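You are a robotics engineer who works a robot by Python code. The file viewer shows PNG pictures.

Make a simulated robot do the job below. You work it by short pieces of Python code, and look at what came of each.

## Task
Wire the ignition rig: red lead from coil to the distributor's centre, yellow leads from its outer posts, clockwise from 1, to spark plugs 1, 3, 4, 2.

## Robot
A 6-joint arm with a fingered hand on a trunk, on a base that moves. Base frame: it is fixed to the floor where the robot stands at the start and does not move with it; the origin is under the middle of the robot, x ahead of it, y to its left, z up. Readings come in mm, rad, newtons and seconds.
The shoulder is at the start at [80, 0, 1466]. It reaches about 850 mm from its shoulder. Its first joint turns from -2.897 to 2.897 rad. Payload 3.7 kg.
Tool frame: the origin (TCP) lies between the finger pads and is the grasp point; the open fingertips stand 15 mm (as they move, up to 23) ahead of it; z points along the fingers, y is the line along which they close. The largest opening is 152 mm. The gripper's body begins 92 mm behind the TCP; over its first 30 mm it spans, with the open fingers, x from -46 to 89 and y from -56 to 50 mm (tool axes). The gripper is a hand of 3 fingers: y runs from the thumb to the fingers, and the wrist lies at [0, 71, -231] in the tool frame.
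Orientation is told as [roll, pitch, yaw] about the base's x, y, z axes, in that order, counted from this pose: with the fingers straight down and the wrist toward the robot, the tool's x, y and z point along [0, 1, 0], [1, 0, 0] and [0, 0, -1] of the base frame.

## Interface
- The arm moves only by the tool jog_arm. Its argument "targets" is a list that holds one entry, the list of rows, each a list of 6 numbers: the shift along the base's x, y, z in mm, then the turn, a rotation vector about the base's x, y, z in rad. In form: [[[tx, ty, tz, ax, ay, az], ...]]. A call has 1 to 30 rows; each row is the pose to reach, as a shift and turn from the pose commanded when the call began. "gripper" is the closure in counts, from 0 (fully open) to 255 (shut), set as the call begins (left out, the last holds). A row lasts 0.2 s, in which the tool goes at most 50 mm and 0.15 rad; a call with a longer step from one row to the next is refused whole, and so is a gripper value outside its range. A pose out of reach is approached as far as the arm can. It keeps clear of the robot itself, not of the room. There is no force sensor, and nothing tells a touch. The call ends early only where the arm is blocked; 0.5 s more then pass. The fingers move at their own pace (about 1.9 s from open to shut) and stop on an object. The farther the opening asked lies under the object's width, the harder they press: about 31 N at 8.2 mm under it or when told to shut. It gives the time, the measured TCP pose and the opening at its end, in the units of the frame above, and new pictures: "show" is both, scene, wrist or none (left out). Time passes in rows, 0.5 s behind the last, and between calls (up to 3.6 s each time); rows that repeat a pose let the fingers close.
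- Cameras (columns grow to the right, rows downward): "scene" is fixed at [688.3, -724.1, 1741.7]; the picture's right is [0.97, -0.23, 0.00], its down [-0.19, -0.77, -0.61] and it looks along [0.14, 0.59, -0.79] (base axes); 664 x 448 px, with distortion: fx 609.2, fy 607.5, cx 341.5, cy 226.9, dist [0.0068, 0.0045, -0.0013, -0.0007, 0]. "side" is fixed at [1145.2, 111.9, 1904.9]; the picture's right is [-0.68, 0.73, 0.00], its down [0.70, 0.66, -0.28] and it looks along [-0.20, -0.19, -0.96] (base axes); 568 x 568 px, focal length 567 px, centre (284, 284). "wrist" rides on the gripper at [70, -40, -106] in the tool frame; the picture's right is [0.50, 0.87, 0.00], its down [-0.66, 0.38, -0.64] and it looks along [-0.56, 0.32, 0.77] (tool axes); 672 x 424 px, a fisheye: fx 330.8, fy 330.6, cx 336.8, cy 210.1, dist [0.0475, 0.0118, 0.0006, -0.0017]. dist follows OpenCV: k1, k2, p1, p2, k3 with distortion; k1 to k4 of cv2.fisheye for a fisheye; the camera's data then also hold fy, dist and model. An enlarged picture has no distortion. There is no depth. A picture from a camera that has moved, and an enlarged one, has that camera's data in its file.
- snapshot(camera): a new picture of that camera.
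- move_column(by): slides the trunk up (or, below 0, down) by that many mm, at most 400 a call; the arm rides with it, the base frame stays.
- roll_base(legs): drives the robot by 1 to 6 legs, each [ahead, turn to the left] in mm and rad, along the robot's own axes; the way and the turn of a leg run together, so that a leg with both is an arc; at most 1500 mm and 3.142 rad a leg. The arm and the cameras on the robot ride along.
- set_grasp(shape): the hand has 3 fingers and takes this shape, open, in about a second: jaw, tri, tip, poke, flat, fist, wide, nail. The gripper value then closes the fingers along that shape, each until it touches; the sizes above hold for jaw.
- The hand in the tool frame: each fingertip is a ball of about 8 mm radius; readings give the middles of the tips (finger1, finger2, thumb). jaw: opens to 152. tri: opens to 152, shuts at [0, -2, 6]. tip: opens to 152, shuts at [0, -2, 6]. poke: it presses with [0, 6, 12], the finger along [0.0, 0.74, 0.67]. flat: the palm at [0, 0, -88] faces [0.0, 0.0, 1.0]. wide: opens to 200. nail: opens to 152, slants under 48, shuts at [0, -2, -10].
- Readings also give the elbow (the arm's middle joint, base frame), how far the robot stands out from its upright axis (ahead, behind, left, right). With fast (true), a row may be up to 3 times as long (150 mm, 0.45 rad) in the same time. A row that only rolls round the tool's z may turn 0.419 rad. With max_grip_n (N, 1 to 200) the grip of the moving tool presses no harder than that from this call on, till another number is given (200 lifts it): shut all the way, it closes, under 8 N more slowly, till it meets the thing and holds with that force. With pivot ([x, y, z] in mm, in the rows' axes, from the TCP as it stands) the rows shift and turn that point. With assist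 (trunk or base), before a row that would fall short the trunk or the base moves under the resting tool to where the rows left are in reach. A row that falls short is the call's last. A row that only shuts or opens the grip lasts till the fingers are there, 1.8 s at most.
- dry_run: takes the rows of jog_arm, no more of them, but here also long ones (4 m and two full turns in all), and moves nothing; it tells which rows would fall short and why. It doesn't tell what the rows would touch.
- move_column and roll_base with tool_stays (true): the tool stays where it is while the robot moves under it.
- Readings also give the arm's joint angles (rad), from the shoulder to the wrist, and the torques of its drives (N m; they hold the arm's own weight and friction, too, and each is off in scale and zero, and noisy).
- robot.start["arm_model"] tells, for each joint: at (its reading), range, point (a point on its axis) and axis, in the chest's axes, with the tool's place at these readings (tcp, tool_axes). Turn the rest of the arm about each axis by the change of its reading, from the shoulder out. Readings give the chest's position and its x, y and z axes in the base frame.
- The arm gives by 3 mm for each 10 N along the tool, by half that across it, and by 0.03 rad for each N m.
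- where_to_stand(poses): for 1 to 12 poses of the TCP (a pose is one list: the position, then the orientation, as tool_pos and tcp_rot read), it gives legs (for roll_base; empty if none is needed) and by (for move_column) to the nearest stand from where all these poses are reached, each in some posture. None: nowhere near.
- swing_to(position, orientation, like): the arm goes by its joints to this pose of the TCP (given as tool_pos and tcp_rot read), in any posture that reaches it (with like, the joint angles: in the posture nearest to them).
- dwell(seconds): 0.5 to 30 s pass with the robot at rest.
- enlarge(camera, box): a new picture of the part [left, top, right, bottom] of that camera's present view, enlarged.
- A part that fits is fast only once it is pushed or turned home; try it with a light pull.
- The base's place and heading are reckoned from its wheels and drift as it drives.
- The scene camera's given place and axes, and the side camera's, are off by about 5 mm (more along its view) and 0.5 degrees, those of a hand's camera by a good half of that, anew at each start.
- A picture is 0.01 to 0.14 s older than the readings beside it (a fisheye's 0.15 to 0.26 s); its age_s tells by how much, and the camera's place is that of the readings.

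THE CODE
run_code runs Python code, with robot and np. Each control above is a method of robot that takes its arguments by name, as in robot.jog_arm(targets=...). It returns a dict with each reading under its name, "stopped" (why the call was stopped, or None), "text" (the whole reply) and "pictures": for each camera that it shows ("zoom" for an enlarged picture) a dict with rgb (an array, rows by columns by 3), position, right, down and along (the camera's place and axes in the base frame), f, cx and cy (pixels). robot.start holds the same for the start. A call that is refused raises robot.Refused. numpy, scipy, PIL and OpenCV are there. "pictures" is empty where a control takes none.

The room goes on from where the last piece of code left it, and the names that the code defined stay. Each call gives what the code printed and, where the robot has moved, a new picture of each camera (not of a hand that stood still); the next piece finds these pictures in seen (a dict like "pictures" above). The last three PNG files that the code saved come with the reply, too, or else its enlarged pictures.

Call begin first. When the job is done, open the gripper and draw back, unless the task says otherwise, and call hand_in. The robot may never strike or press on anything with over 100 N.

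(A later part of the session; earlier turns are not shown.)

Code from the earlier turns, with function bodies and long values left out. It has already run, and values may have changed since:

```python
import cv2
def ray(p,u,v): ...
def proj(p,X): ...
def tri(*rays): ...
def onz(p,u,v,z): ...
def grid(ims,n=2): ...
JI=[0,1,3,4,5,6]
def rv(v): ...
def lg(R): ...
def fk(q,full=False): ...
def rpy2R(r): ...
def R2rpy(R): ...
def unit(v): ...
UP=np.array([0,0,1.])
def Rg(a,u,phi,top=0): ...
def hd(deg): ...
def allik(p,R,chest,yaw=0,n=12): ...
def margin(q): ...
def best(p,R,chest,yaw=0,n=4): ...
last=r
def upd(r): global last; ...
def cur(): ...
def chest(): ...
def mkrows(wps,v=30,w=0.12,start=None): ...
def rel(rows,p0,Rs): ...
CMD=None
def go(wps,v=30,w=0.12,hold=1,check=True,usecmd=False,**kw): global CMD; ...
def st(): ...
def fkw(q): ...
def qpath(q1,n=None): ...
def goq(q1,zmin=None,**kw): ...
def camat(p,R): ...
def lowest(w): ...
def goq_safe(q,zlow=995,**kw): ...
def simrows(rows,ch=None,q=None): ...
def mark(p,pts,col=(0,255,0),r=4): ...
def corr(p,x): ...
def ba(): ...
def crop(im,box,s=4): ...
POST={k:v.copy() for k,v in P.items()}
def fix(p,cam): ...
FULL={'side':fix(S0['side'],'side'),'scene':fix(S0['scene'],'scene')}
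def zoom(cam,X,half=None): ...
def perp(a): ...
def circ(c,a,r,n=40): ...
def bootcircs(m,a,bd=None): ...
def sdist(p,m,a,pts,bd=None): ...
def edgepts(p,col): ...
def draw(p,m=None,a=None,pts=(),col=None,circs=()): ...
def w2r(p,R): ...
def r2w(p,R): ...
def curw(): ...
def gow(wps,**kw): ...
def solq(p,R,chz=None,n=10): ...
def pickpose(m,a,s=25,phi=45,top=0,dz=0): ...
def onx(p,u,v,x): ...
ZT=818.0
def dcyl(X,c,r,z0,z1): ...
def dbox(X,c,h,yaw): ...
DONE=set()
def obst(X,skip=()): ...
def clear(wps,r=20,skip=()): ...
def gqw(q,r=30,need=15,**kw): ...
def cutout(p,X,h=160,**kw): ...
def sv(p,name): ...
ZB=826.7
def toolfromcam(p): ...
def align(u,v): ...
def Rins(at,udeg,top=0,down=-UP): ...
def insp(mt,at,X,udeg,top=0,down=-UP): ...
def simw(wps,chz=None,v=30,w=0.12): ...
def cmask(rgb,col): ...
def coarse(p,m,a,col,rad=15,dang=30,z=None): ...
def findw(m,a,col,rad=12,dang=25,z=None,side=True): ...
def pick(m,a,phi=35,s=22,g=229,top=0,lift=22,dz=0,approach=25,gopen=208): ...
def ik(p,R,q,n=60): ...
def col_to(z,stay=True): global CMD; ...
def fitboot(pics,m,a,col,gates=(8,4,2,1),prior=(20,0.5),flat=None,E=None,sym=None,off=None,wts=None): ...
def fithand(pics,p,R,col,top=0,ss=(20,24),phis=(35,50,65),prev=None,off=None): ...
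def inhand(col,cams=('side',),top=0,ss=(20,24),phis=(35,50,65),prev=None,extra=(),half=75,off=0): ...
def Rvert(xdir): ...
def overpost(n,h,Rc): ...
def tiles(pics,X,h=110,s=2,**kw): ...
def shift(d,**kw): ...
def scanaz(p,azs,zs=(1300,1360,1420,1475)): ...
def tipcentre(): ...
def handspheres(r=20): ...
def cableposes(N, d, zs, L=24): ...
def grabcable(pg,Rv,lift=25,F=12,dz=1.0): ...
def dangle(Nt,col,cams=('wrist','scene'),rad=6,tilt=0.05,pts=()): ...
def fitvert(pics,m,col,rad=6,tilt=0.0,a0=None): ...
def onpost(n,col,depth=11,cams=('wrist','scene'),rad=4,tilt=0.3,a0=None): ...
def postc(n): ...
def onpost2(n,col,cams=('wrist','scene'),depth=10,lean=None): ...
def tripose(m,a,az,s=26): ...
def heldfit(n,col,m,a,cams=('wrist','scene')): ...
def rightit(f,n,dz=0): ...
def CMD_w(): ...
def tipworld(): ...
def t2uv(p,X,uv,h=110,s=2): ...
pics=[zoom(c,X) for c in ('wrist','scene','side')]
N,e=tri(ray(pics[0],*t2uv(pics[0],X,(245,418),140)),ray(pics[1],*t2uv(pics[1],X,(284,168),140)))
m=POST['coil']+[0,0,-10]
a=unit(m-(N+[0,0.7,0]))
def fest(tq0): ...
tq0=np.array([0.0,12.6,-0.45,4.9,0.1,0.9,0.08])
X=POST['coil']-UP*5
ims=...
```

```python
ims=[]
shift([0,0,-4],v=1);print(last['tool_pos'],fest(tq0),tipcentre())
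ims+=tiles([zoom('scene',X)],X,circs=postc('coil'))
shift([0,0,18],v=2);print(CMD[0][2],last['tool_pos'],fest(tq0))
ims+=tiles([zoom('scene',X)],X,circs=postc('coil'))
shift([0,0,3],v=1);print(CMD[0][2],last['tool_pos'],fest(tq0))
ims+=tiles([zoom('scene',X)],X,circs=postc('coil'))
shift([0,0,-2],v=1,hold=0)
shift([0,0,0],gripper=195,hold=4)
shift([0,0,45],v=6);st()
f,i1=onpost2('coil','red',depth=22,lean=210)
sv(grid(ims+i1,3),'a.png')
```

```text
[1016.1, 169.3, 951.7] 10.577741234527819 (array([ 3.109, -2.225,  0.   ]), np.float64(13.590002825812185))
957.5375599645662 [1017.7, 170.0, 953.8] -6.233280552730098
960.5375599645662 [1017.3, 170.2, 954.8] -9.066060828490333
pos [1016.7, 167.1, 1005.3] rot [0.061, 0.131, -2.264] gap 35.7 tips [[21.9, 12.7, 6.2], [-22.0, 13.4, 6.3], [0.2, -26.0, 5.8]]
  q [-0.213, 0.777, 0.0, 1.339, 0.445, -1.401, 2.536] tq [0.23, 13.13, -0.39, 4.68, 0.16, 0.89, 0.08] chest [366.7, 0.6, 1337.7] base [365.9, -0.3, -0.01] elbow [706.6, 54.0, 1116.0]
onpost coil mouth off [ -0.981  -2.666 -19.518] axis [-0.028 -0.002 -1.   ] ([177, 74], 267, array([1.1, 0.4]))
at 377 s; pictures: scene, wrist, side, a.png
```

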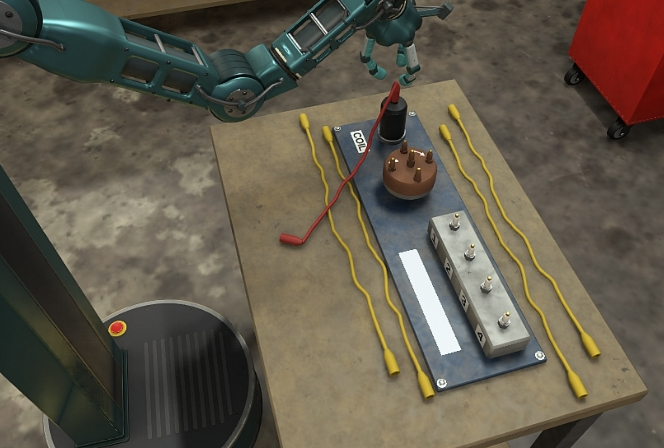

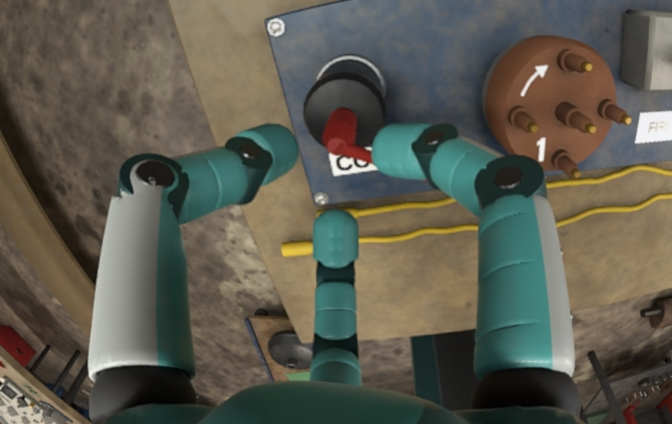

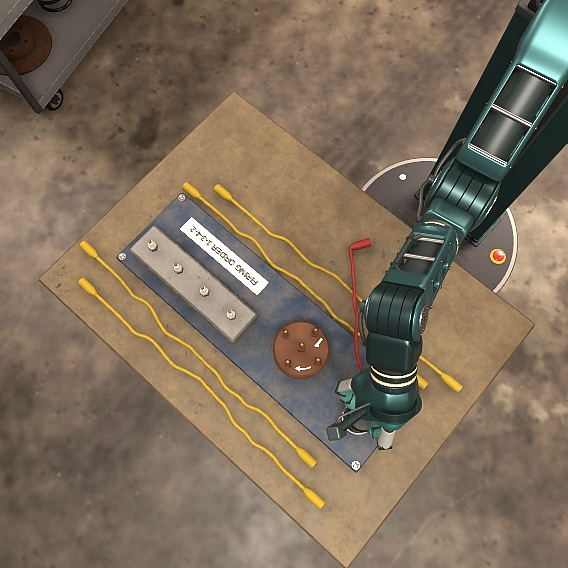

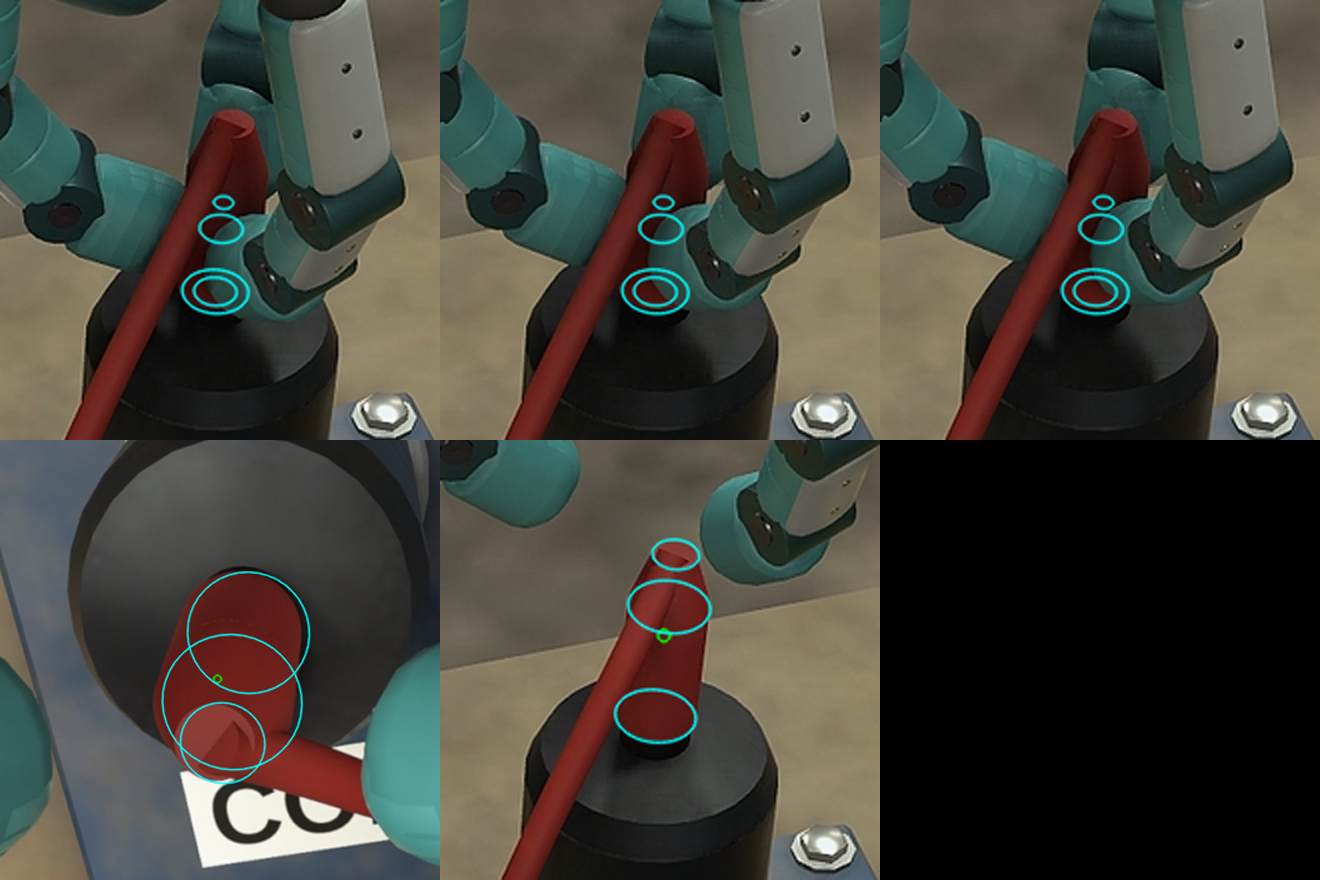

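```python
DONE.add('coil')
def ticks(p,z,step=20,col=(0,255,255)):
    # picture with a world grid on the plane z
    im=np.ascontiguousarray(p['rgb']).copy();h,w=im.shape[:2]
    cs=np.array([onz(p,u,v,z) for u in (0,w) for v in (0,h)])
    for x in np.arange(np.floor(cs[:,0].min()/step)*step,cs[:,0].max(),step):
        for y in np.arange(np.floor(cs[:,1].min()/step)*step,cs[:,1].max(),step):
            u=proj(p,[x,y,z]).astype(int)
            if 0<=u[0]<w and 0<=u[1]<h:
                cv2.circle(im,tuple(int(t) for t in u),1,col,-1)
                if x%(step*2)==0 and y%(step*2)==0: cv2.putText(im,f'{x:.0f},{y:.0f}',(int(u[0])+2,int(u[1])-2),0,0.32,col,1,cv2.LINE_AA)
    return im
Xb=onz(FULL['side'],353,248,ZB);print(Xb)
ps=zoom('side',Xb);pc=zoom('scene',Xb)
sv(grid([ps['rgb'],pc['rgb']]),'a.png')
```

```text
[774.986 -55.519 826.7  ]
at 377 s; pictures: a.png
```

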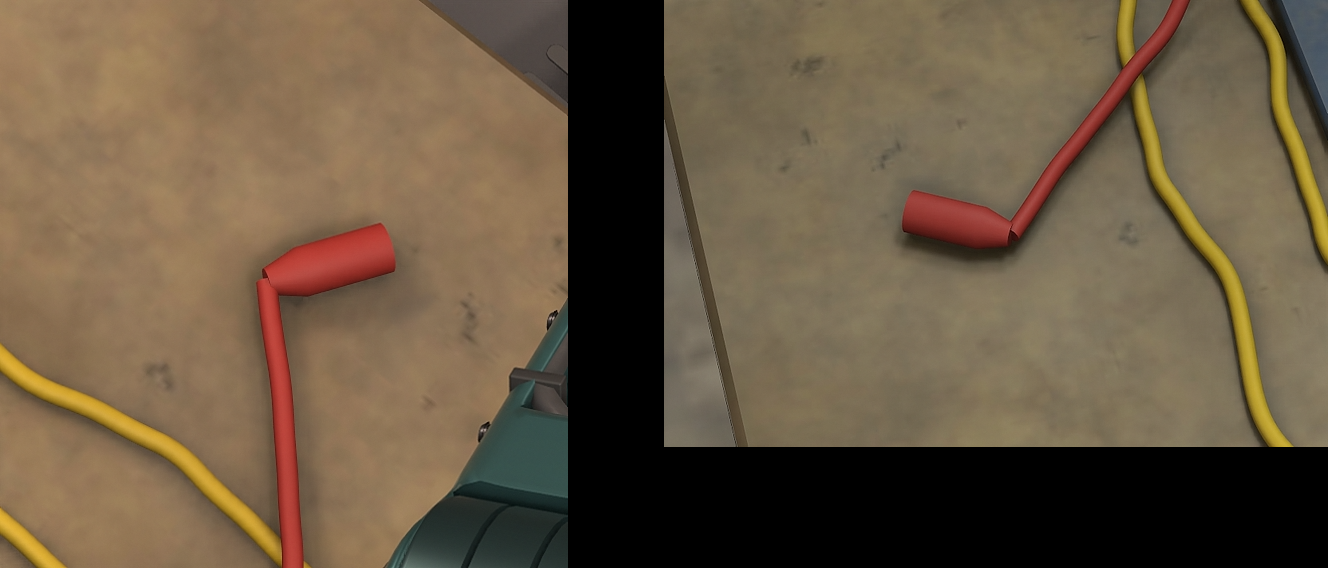

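```python
print(tri(ray(ps,266,279),ray(pc,1014-664,234)))
N0=onz(ps,266,279,825);d0=onz(ps,281,380,823)-N0;print(N0,np.degrees(np.arctan2(d0[1],d0[0])))
CPs=cableposes(N0,d0,ZT,27)
def qs(p,R,z): return [(round(margin(q),2),round(float(q[6]),2)) for q in solq(p,R,z,5) if q[5]<0]
for ex,(p,R) in CPs.items():
    print(ex,round(np.degrees(np.arctan2(R[1,0],R[0,0]))%360),[qs(p,R,z) for z in (1300,1400,1470)])
Nt0=np.array([17,-20.3,10.3])
for az in (230,245,260):
    Nt=Nt0;A=overpost('c',15,Rvert(hd(az)));B=overpost('c',-14,Rvert(hd(az)))
    print(az,[(qs(*A,z),qs(*B,z)) for z in (1340,1400,1470)])
```

```text
(array([778.935, -61.338, 827.409]), [1.0, 1.0])
[777.208 -61.342 825.   ] 49.99450343001365
0 230 [[(0.46, -2.54)], [(0.63, -2.37)], [(0.78, -2.22)]]
-60 170 [[], [(0.2, -1.44)], [(0.42, -1.26)]]
60 290 [[(0.35, 2.65)], [(0.49, 2.51)], [(0.63, 2.38)]]
120 350 [[], [(0.26, 1.54)], [(0.48, 1.36)]]
180 50 [[], [], [(0.11, 0.49)]]
240 110 [[], [], [(0.08, -0.39)]]
230 [([(0.38, -2.44)], [(0.45, -2.4)]), ([(0.52, -2.36)], [(0.6, -2.31)]), ([(0.73, -2.24)], [(0.82, -2.17)])]
245 [([(0.32, -2.68)], [(0.35, -2.65)]), ([(0.38, -2.62)], [(0.41, -2.59)]), ([(0.46, -2.54)], [(0.51, -2.49)])]
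260 [([(0.08, -2.93)], [(0.09, -2.91)]), ([(0.11, -2.9)], [(0.12, -2.88)]), ([(0.15, -2.85)], [])]
at 377 s; pictures: none, as the robot has not moved
```

```python
QN=[-0.05,0.45,0,1.9,0,-1.75,0]
def tograb(pg,Rv,chz,h=120,g=208,via=True):
    p,R=curw()
    if p[2]<1030: gow([(np.r_[p[:2],1030],R)],hold=0)
    if chz>chest()[0][2]: col_to(chz,stay=False)
    s=[q for q in solq(pg+UP*h,Rv,chz) if q[5]<0][0]
    if via:
        qn=np.array([s[0],0.75,0,1.55,0,-1.7,s[6]]);gqw(qn,gripper=g)
    if chz<chest()[0][2]: col_to(chz,stay=False)
    gqw(s,gripper=g)
    gow([(pg+UP*h,Rv),(pg+UP*40,Rv)],v=15,hold=3);st()
pg,Rv=CPs[-60]
tograb(pg,Rv,1460)
pw=zoom('wrist',pg-UP*10);sv(draw(pw,pts=[N0,N0+unit(d0)*27,N0+unit(d0)*50]),'a.png')
```

```text
pos [795.7, -46.3, 875.4] rot [0.004, -0.002, 1.397] gap 29.0 tips [[18.8, 11.2, 6.0], [-19.4, 10.5, 5.5], [-0.3, -21.8, 5.7]]
  q [-0.077, 0.197, 0.0, 1.4, -0.684, -1.745, -1.405] tq [0.06, 6.97, -0.6, 4.93, -0.71, 0.1, 0.03] chest [366.5, 0.1, 1461.6] base [365.9, -0.3, -0.01] elbow [545.5, 5.6, 1131.9]
at 404 s; pictures: scene, wrist, side, a.png
```

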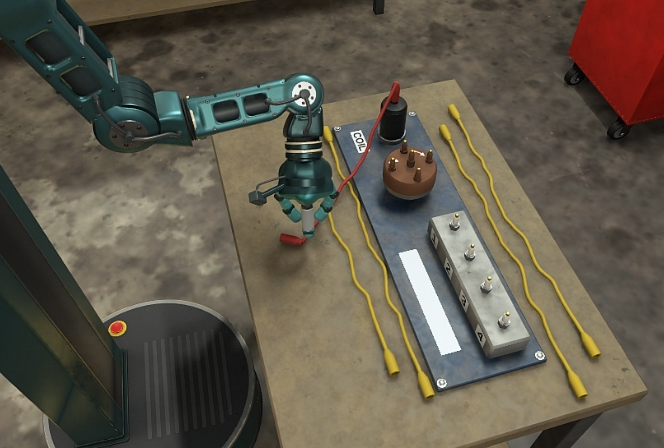

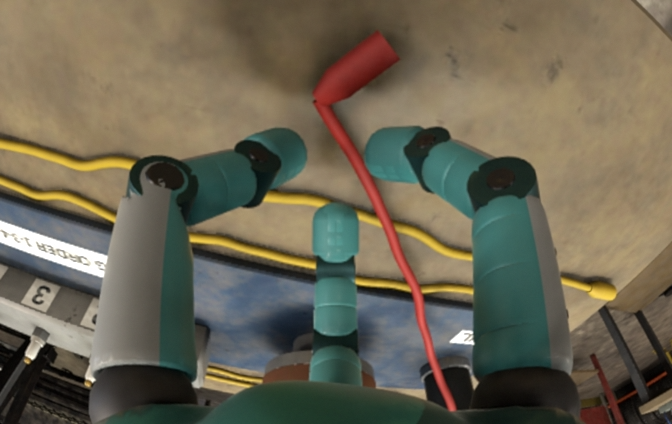

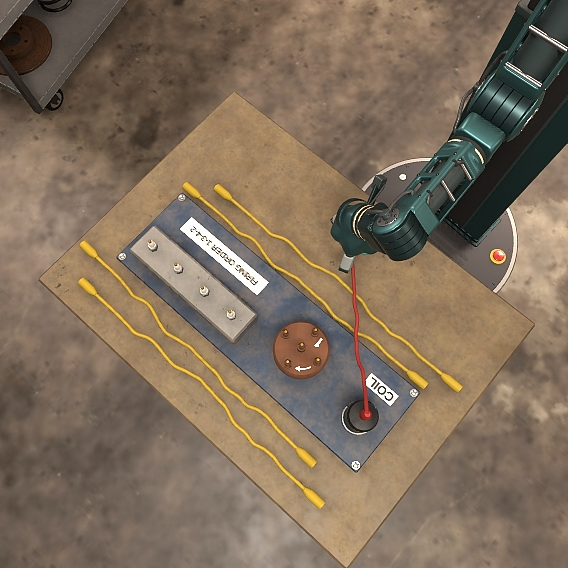

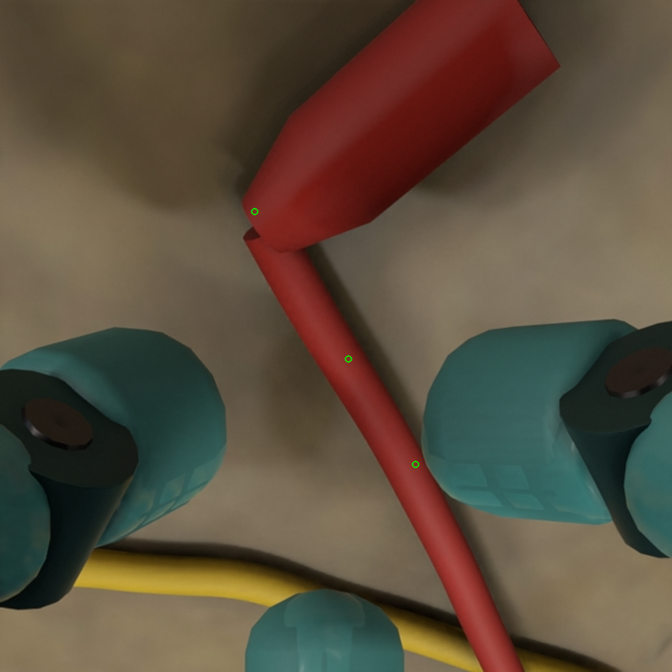

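```python
pg=pg+unit([d0[0],d0[1],0])*3
grabcable(pg,Rv,dz=1.5)
assert np.linalg.norm(last['fingertips'][2][:2])>8 or last['finger_gap']>0.8
Nt=Nt0.copy();Rc=Rvert(hd(250));A=overpost('c',18,Rc)
w=[(pg+[10,10,90],Rv),(np.array([880,0,1005.]),Rvert(hd(210))),A]
print(simw(w))
gow(w,v=10,w=0.06,hold=2);upd(robot.dwell(seconds=4));st()
Nt,N,f,i1=dangle(Nt,'red',rad=6,pts=[POST['c']],tilt=0.03);o=f[0]-POST['c'];print(o)
sv(grid(i1),'a.png')
```

```text
pos [799.7, -43.4, 835.8] rot [0.003, 0.0, 1.397] gap 29.4 tips [[18.8, 11.2, 6.0], [-19.4, 10.5, 5.5], [-0.3, -21.8, 5.7]]
  q [-0.087, 0.232, 0.0, 1.199, -0.672, -1.623, -1.292] tq [-0.16, 7.06, -0.59, 3.65, -0.56, 0.31, 0.16] chest [366.3, 0.2, 1461.7] base [365.9, -0.3, -0.01] elbow [558.9, 8.3, 1136.6]
pos [800.9, -44.0, 837.6] rot [-0.002, -0.002, 1.398] gap 1.6 tips [[12.5, 7.7, 8.0], [-10.1, 6.1, 8.0], [0.0, -11.4, 6.0]]
  q [-0.087, 0.232, 0.0, 1.206, -0.674, -1.625, -1.295] tq [0.18, 5.46, -0.61, 2.88, -0.13, -0.04, -0.07] chest [365.1, -0.7, 1461.5] base [365.9, -0.3, -0.01] elbow [558.9, 8.3, 1136.6]
pos [800.0, -42.8, 857.5] rot [0.004, 0.0, 1.398] gap 1.1 tips [[11.9, 7.2, 6.7], [-7.8, 3.9, 5.7], [0.3, -7.5, 6.4]]
  q [-0.087, 0.216, 0.0, 1.307, -0.677, -1.696, -1.351] tq [-0.04, 7.7, -0.44, 4.22, -0.64, 0.18, 0.12] chest [365.9, -0.1, 1460.8] base [365.9, -0.3, -0.01] elbow [553.6, 7.1, 1134.1]
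((True, 0.1042865795464678, array([-0.141,  0.609,  0.   ,  1.244, -0.32 , -1.23 , -2.653])), [(46.3, 'table'), (56.4, 'c'), (64.3, 'p1')])
pos [992.9, 38.3, 1012.8] rot [0.001, -0.002, 2.784] gap 1.0 tips [[11.9, 7.2, 6.7], [-7.5, 3.8, 6.2], [0.3, -7.5, 6.4]]
  q [-0.145, 0.613, 0.0, 1.248, -0.326, -1.243, -2.644] tq [0.21, 11.9, -0.72, 5.18, -0.39, 0.87, 0.12] chest [365.8, -0.1, 1460.8] base [365.9, -0.3, -0.01] elbow [669.3, 29.3, 1203.7]
mouth [1006.712   15.868  964.205] axis [ 0.045  0.022 -0.999] inl [53, 101] Nt [ 18.028 -19.26    5.944]
[ 0.192  1.455 25.48 ]
at 422 s; pictures: scene, wrist, side, a.png
```

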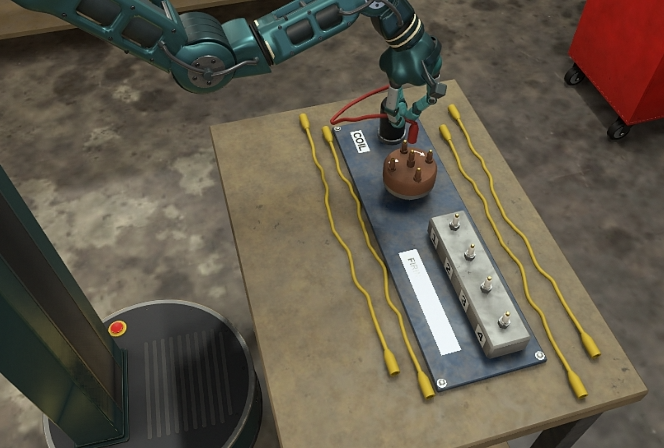

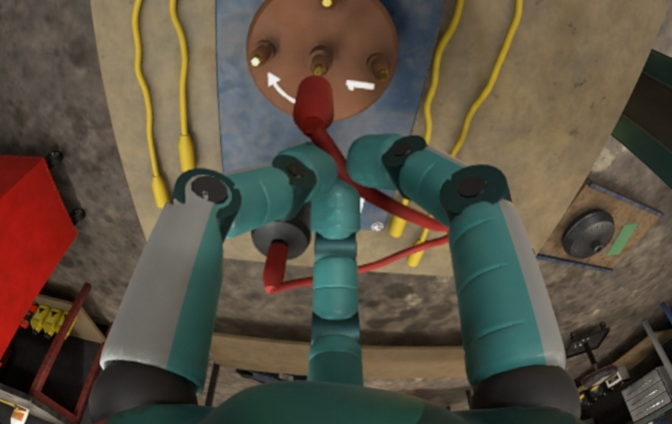

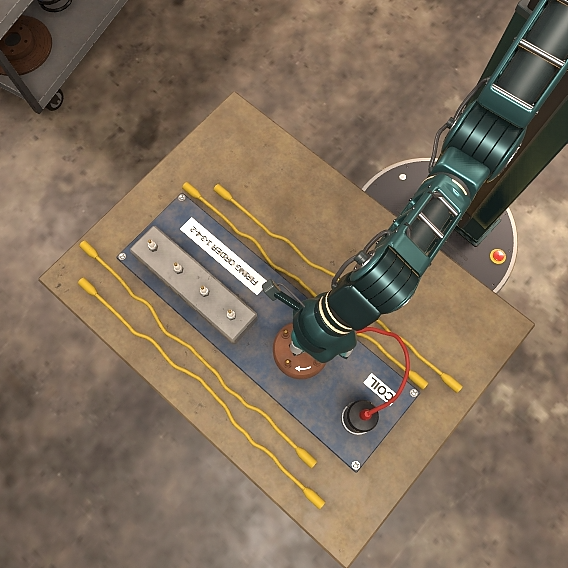

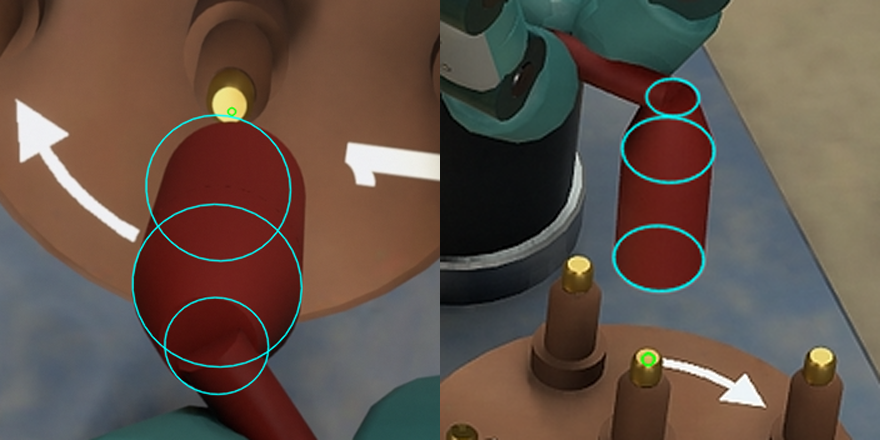

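```python
o=N-POST['c']-UP*42.5;print(o)
shift([0.8,-1.2,-(o[2]-6)],v=2);upd(robot.dwell(seconds=4))
Nt,N,f,i1=dangle(Nt,'red',rad=4,pts=[POST['c'],POST['p3'],POST['p1']],tilt=0.03);o=f[0]-POST['c'];print(o,N-POST['c'])
sv(grid(i1),'a.png')
```

```text
[-1.7    0.512 25.427]
mouth [1004.645   13.124  944.495] axis [ 0.006  0.027 -1.   ] inl [87, 84] Nt [ 19.008 -20.395   5.195]
[-1.875 -1.289  5.771] [-2.132 -2.432 48.254]
at 431 s; pictures: scene, wrist, side, a.png
```

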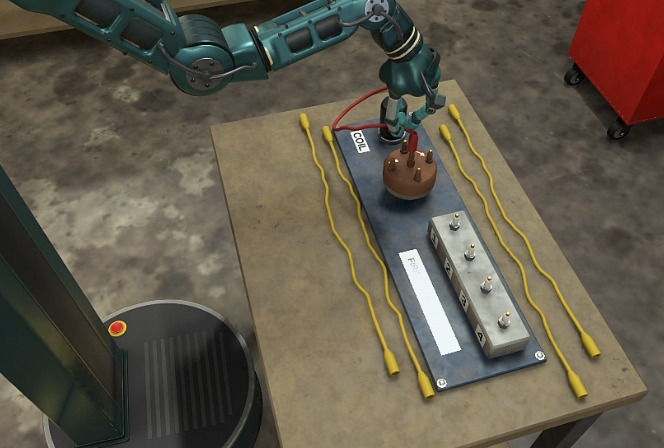

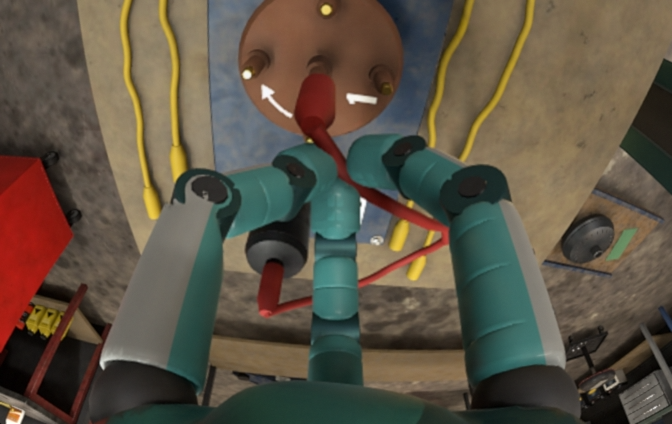

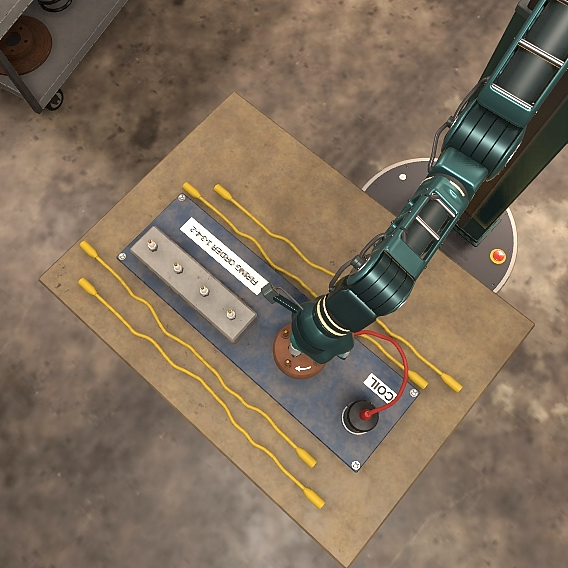

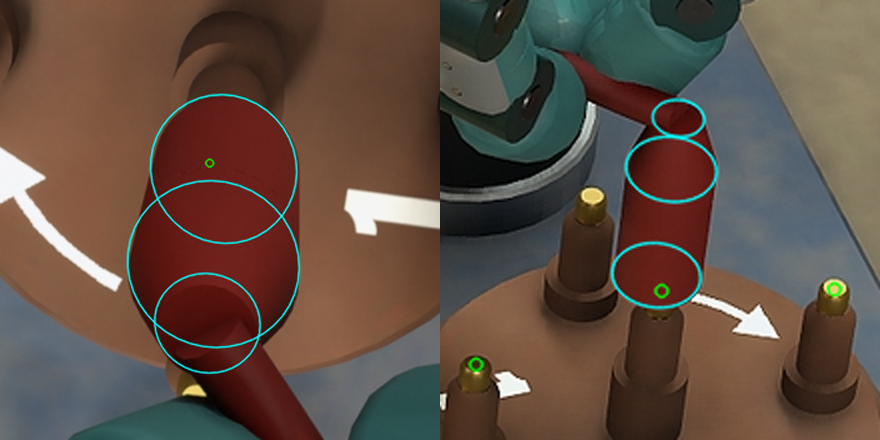

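```python
def depthscene(n,col,X=None):
    pc=zoom('scene',POST[n]);E=edgepts(pc,col);s=np.linalg.norm(POST[n]-pc['position'])/pc['f'];bst=None
    for d in np.arange(-8,26,0.5):
        for dx in (-1,0,1):
            m=POST[n]-UP*d+np.array(pc['right'])*dx
            sc=np.exp(-((sdist(pc,m,-UP,E)+0.5)*s/0.4)**2).sum()
            if bst is None or sc>bst[0]: bst=(sc,d,dx,m)
    return bst[1],bst[2],tiles([pc],POST[n],m=bst[3],a=-UP,pts=[POST[n]])[0]
def wiggle(dz,r=1.5,turns=2,n=8):
    p,R=CMD;w=[]
    for k in range(1,turns*n+1):
        s=k/(turns*n);w.append((p+r*hd(360*k/n)-UP*dz*s,R))
    w.append((p-UP*dz,R))
    go(w,usecmd=True,hold=2)
shift([1.4,1.0,0],v=0.7,hold=3)
shift([0,0,-14],v=1.2,hold=1);st()
d,dx,im1=depthscene('c','red');print(d,dx)
wiggle(8)
d,dx,im2=depthscene('c','red');print(d,dx);st()
sv(grid([im1,im2]+tiles([zoom('wrist',POST['c'])],POST['c'],circs=postc('c')),3),'a.png')
```

```text
pos [995.0, 38.2, 977.9] rot [0.003, 0.0, 2.793] gap 1.0 tips [[11.9, 7.2, 6.7], [-7.5, 3.8, 6.2], [0.3, -7.5, 6.4]]
  q [-0.141, 0.604, 0.0, 1.131, -0.337, -1.119, -2.613] tq [-0.27, 11.47, -0.64, 5.14, -0.41, 0.78, 0.18] chest [365.5, -0.1, 1460.8] base [365.9, -0.3, -0.01] elbow [664.5, 28.4, 1201.6]
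8.5 0
10.0 -1
pos [994.7, 37.6, 968.8] rot [0.003, 0.0, 2.793] gap 0.6 tips [[13.2, 8.3, 8.0], [-4.3, 3.4, 5.1], [0.3, -6.4, 5.0]]
  q [-0.141, 0.606, 0.0, 1.094, -0.342, -1.087, -2.599] tq [-0.17, 11.38, -0.52, 5.16, -0.42, 0.83, 0.13] chest [365.7, -0.1, 1460.8] base [365.9, -0.3, -0.01] elbow [669.0, 28.1, 1202.7]
at 439 s; pictures: scene, wrist, side, a.png
```

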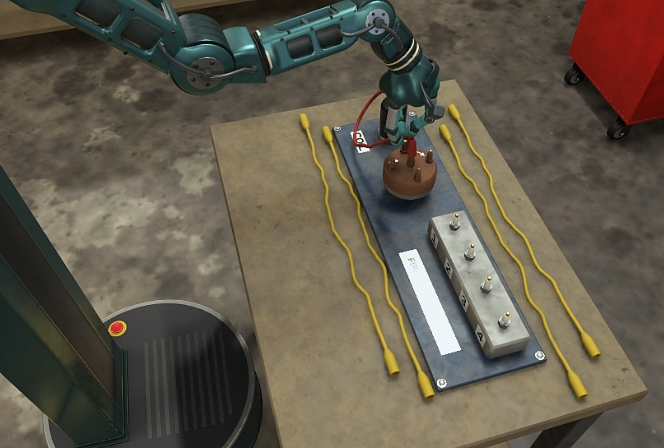

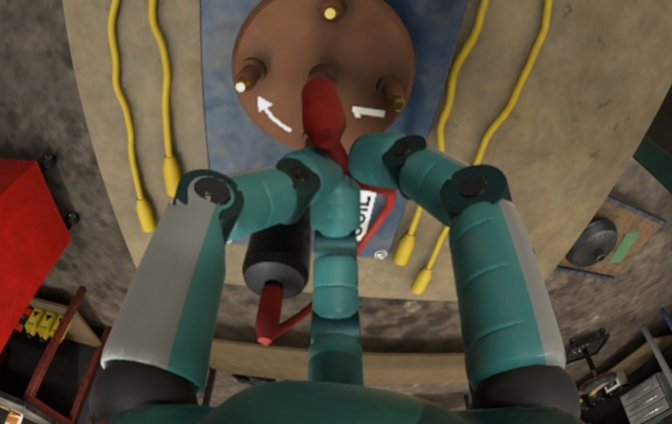

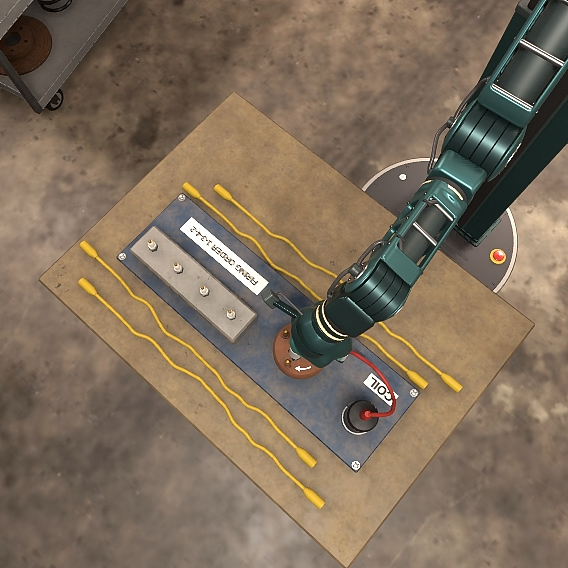

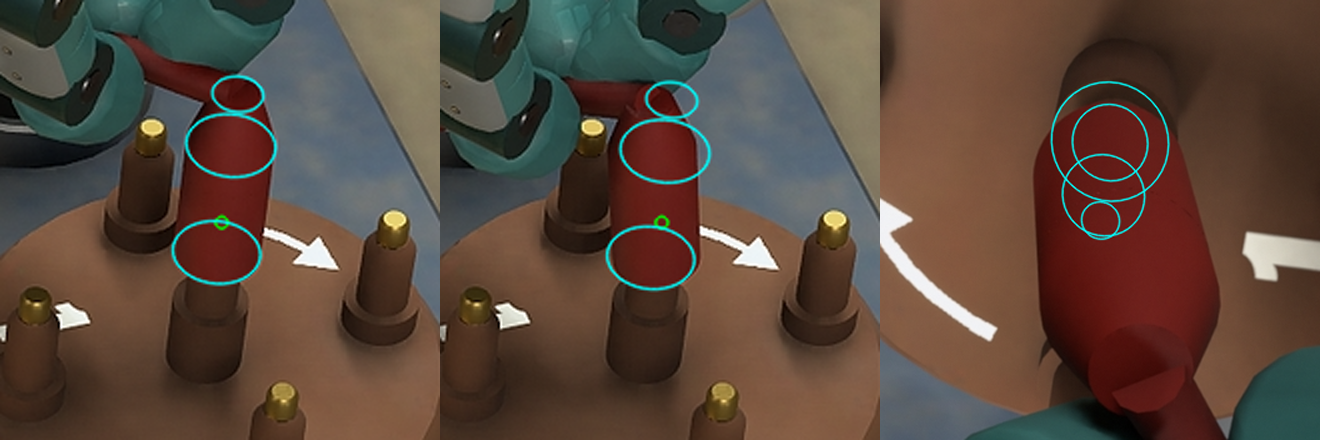

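```python
shift([3,0,1],v=1,hold=1)
shift([0,0,0],gripper=205,hold=4)
shift([0,0,28],v=5,hold=2);upd(robot.dwell(seconds=1));st()
f,i1=onpost2('c','red',cams=('wrist','scene'))
sv(grid(i1),'a.png')
```

```text
pos [998.3, 36.9, 998.3] rot [0.003, -0.002, 2.793] gap 30.7 tips [[19.9, 11.8, 6.1], [-19.6, 12.4, 6.4], [-0.7, -23.3, 6.1]]
  q [-0.138, 0.62, 0.0, 1.182, -0.325, -1.182, -2.639] tq [-0.02, 11.71, -0.46, 5.22, -0.46, 0.82, 0.06] chest [365.8, 0.0, 1460.8] base [365.9, -0.3, -0.01] elbow [672.4, 26.6, 1204.3]
onpost c mouth off [-0.495 -0.991 -5.37 ] axis [ 0.462  0.26  -0.848] ([257, 49], 325, array([0.5, 0.9]))
at 445 s; pictures: scene, wrist, side, a.png
```

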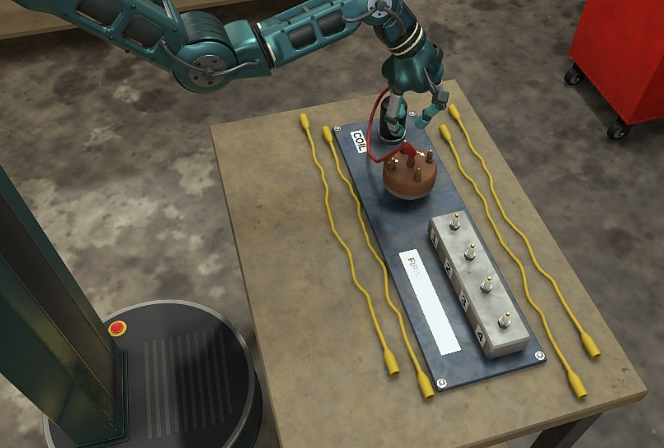

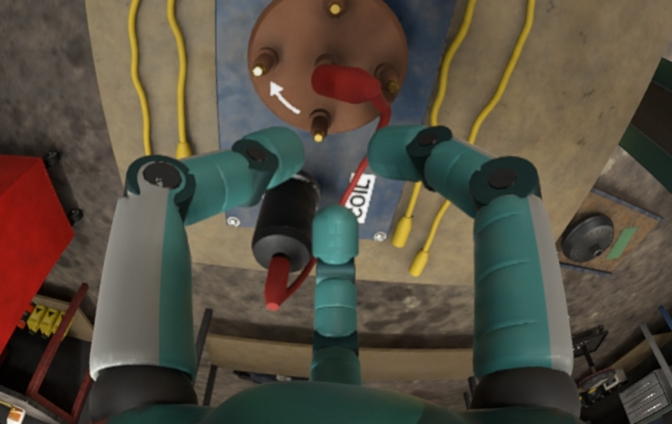

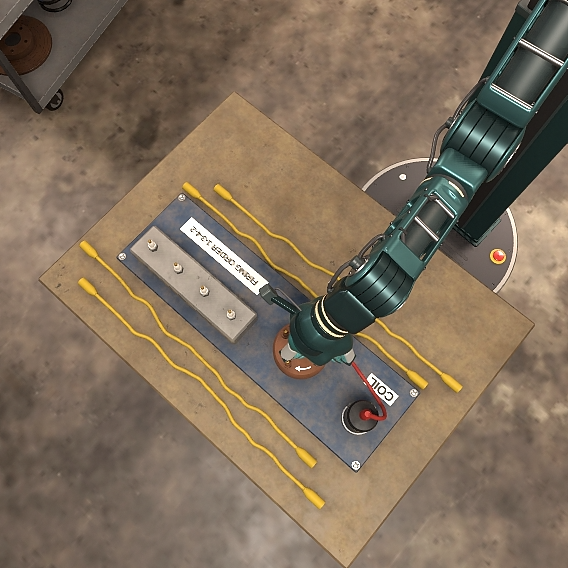

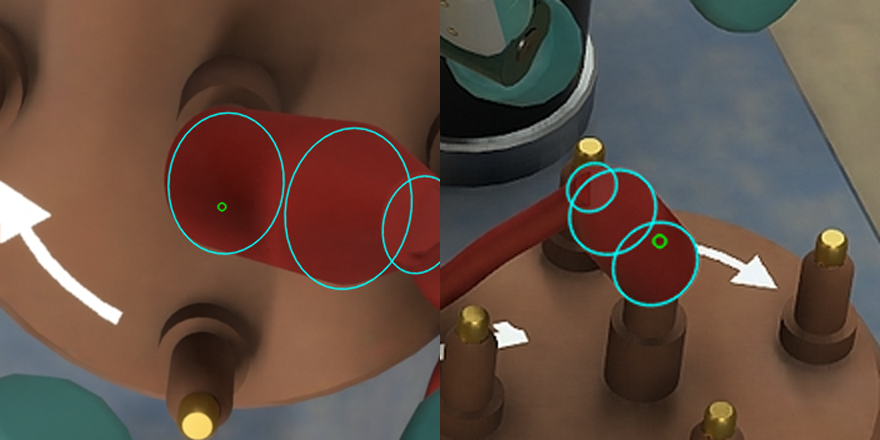

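```python
def postfit(n,col,cams=('wrist','scene'),depths=(6,9,12,15,19,22),a0=None,span=0.6,step=0.06,pics=None,h=110):
    a0=-UP if a0 is None else unit(a0)
    X=POST[n]-a0*8
    pics=pics or [zoom(c,X) for c in cams]
    Ms=[]
    for p in pics:
        s=np.linalg.norm(X-p['position'])/p['f'];k=s/0.5
        M=cv2.resize(cmask(p['rgb'],col).astype(np.float32),None,fx=k,fy=k,interpolation=cv2.INTER_AREA);Ms.append((M,k))
    cand=[];g=np.arange(-span,span+1e-6,step);T=np.linspace(0,2*np.pi,14,endpoint=False)
    for tx in g:
        for ty in g:
            if tx*tx+ty*ty>span*span*1.05: continue
            a=unit(a0+[tx,ty,0]);e1,e2=perp(a);ring=np.outer(np.cos(T),e1)+np.outer(np.sin(T),e2)
            B=np.r_[ring*8.5,ring*8.5-a*29,ring*4.8-a*42]
            for d in depths:
                m=POST[n]-UP*d;sc=0
                for p,(M,k) in zip(pics,Ms):
                    hl=cv2.convexHull((proj(p,m+B)*k).astype(np.float32))[:,0]
                    x0,y0=np.maximum(hl.min(0).astype(int),0);x1,y1=hl.max(0).astype(int)+2
                    sub=M[y0:max(y1,y0),x0:max(x1,x0)]
                    if sub.size==0: continue
                    mk=np.zeros(sub.shape,np.uint8);cv2.fillConvexPoly(mk,np.round((hl-[x0,y0])*8).astype(np.int32),1,8,3)
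                    sc+=(sub*mk).sum()-0.25*mk.sum()
                cand.append((sc,d,a))
    cand.sort(key=lambda c:-c[0]);bst=None;E=[edgepts(p,col) for p in pics]
    for sc,d,a in cand[:3]:
        f=fitboot(pics,POST[n]-UP*d,a,col,gates=(2,1,0.6),prior=(0.7,0.05),off=[1.0 if p['f']/np.linalg.norm(X-p['position'])>5 else 0 for p in pics],E=E)
        if bst is None or f[2][1]>bst[2][1]: bst=f
    f=bst;N=f[0]-f[1]*42
    print('postfit',n,'coarse',cand[0][1:],'mouth',f[0]-POST[n],'axis',f[1],'neck',N-POST[n],f[2])
    return f,tiles(pics,X,h=h,m=f[0],a=f[1],pts=[POST[n]])
m,a=f[0],f[1];az=225
G=tripose(m,a,az);pre=(G[0]-a*40,G[1])
print(simw([(curw()[0]+[0,0,8],curw()[1]),pre,G]),clear(G,26))
```

```text
((True, 0.3546729680992522, array([-0.008,  0.283,  0.   ,  1.423, -0.383, -0.79 , -2.017])), [(8.1, 'p1'), (12.5, 'c'), (19.7, 'p4')]) [(2.2, 'p1'), (18.5, 'c'), (19.4, 'p4')]
at 445 s; pictures: none, as the robot has not moved
```

```python
def tripose2(m,a,az,s=27,k=0.8):
    a=unit(a);ah=rv(lg(align(-UP,a))*k)@(-UP);R=align(-UP,ah)@Rvert(hd(az))
    return np.array(m)-a*s-ah*3,R
G=tripose2(m,a,225);pre=(G[0]-a*35,G[1])
print(simw([pre,G]),clear(G,24))
shift([0,0,8],v=8,hold=0,gripper=198)
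gow([pre],v=8,w=0.08,hold=1)
gow([G],v=4,hold=2,usecmd=True);st()
f,i1=postfit('c','red',a0=a,span=0.18,depths=(4,6,8))
print('boot in tool',curw()[1].T@(f[0]-f[1]*27-curw()[0]))
gow([G],hold=4,usecmd=True,gripper=235,max_grip_n=12);st();print(tipcentre())
f,i2=postfit('c','red',a0=a,span=0.3,depths=(4,6,8))
print('boot in tool',curw()[1].T@(f[0]-f[1]*27-curw()[0]))
sv(grid(i1+i2),'a.png')
```

```text
((True, 0.4333978361870514, array([-0.034,  0.342,  0.   ,  1.39 , -0.412, -0.911, -2.06 ])), [(10.1, 'p1'), (12.0, 'c'), (19.9, 'p4')]) [(6.3, 'p1'), (16.3, 'c'), (19.3, 'p4')]
pos [993.2, 5.9, 959.1] rot [-0.44, 0.117, 2.328] gap 34.2 tips [[21.4, 12.1, 6.8], [-21.5, 13.1, 5.5], [-0.1, -24.2, 5.2]]
  q [-0.031, 0.339, 0.0, 1.389, -0.41, -0.901, -2.054] tq [0.09, 9.04, -0.46, 5.55, -0.37, 1.07, 0.18] chest [365.8, 0.0, 1460.8] base [365.9, -0.3, -0.01] elbow [590.9, 2.8, 1149.5]
postfit c coarse (6, array([ 0.507,  0.252, -0.824])) mouth [ 0.356  0.845 -7.38 ] axis [ 0.479  0.266 -0.837] neck [-19.746 -10.331  27.763] ([231, 32], 253, array([ 0.3, -0.5]))
boot in tool [0.285 1.657 5.397]
pos [993.2, 5.8, 959.0] rot [-0.44, 0.117, 2.33] gap 15.4 tips [[11.5, 6.8, 5.2], [-12.9, 7.2, 6.2], [0.7, -15.0, 6.1]]
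  q [-0.031, 0.339, 0.0, 1.389, -0.41, -0.901, -2.054] tq [0.33, 9.22, -0.32, 5.37, -0.43, 0.97, 0.1] chest [365.9, 0.0, 1460.8] base [365.9, -0.3, -0.01] elbow [590.9, 2.8, 1149.5]
(array([-0.826, -0.669,  0.   ]), np.float64(14.412077488273242))
postfit c coarse (6, array([ 0.514,  0.197, -0.835])) mouth [ 1.193 -2.138 -4.912] axis [ 0.491 -0.006 -0.871] neck [-19.424  -1.905  31.678] ([94, 18], 108, array([-0.7,  0.2]))
boot in tool [-4.443  4.106  3.411]
at 452 s; pictures: scene, wrist, side, a.png
```

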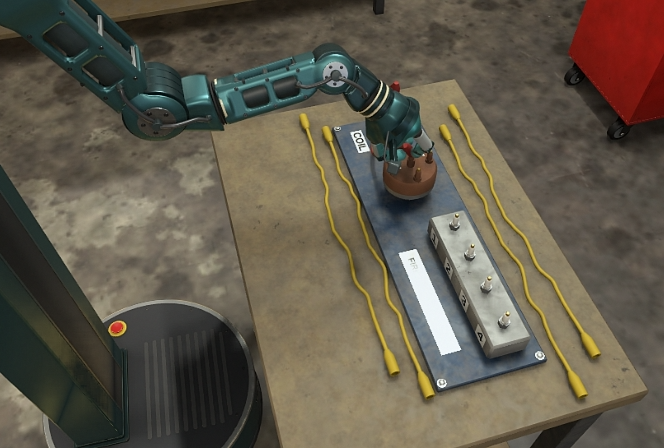

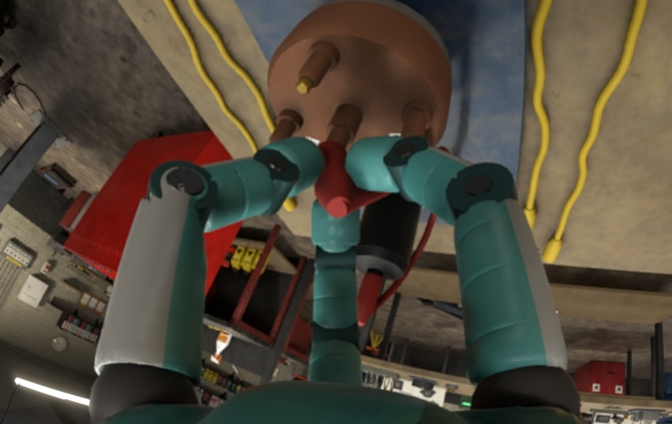

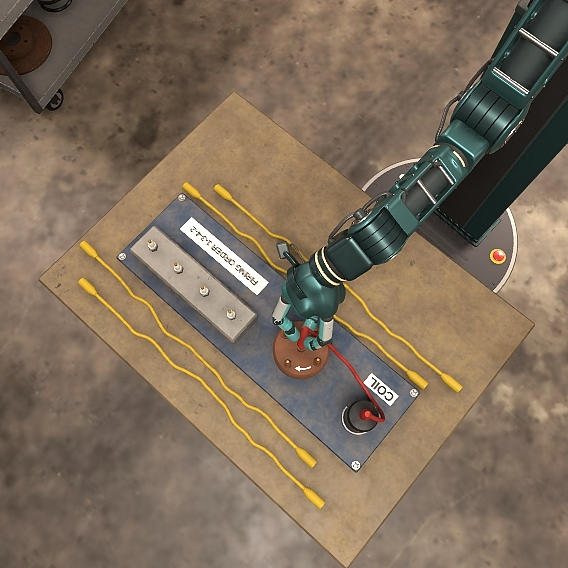

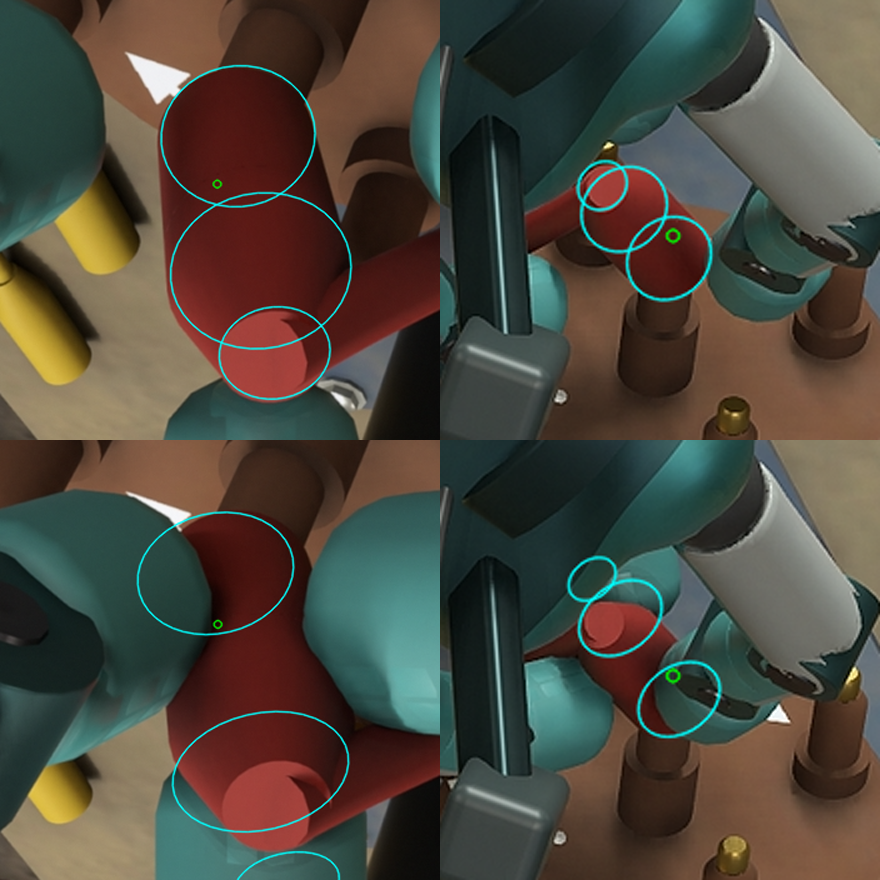

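```python
m=POST['c']+[0.2,0,-6.5];a=unit([0.475,0.25,-0.84])
w=rightit((m,a),'c',-1.0);print(simw(w))
gow(w,v=2,w=0.04,hold=2,usecmd=True);st();tw,rr=tipworld();print(tw-POST['c'],rr)
X=POST['c']+UP*10
pics=[zoom(c,X) for c in ('wrist','scene')]
sv(grid(tiles(pics,X,h=140,circs=postc('c')+[circ(POST['c']+UP*33,UP,4.8)])),'a.png')
```

```text
((True, 0.3716106962134529, array([-0.152,  0.938,  0.   ,  0.407, -0.652, -1.09 , -2.019])), [(10.5, 'c'), (11.5, 'p1'), (20.5, 'p4')])
pos [1007.1, 13.4, 961.1] rot [0.109, -0.044, 2.349] gap 15.5 tips [[11.5, 6.8, 5.2], [-12.9, 7.2, 6.2], [0.7, -15.0, 6.1]]
  q [-0.152, 0.929, 0.0, 0.421, -0.653, -1.091, -2.016] tq [0.02, 13.59, -0.48, 4.89, -0.66, 0.36, 0.05] chest [365.6, 0.0, 1460.8] base [365.9, -0.3, -0.01] elbow [738.3, 37.0, 1282.7]
[ 1.27  -1.06  18.946] 14.412077488273242
at 457 s; pictures: scene, wrist, side, a.png
```

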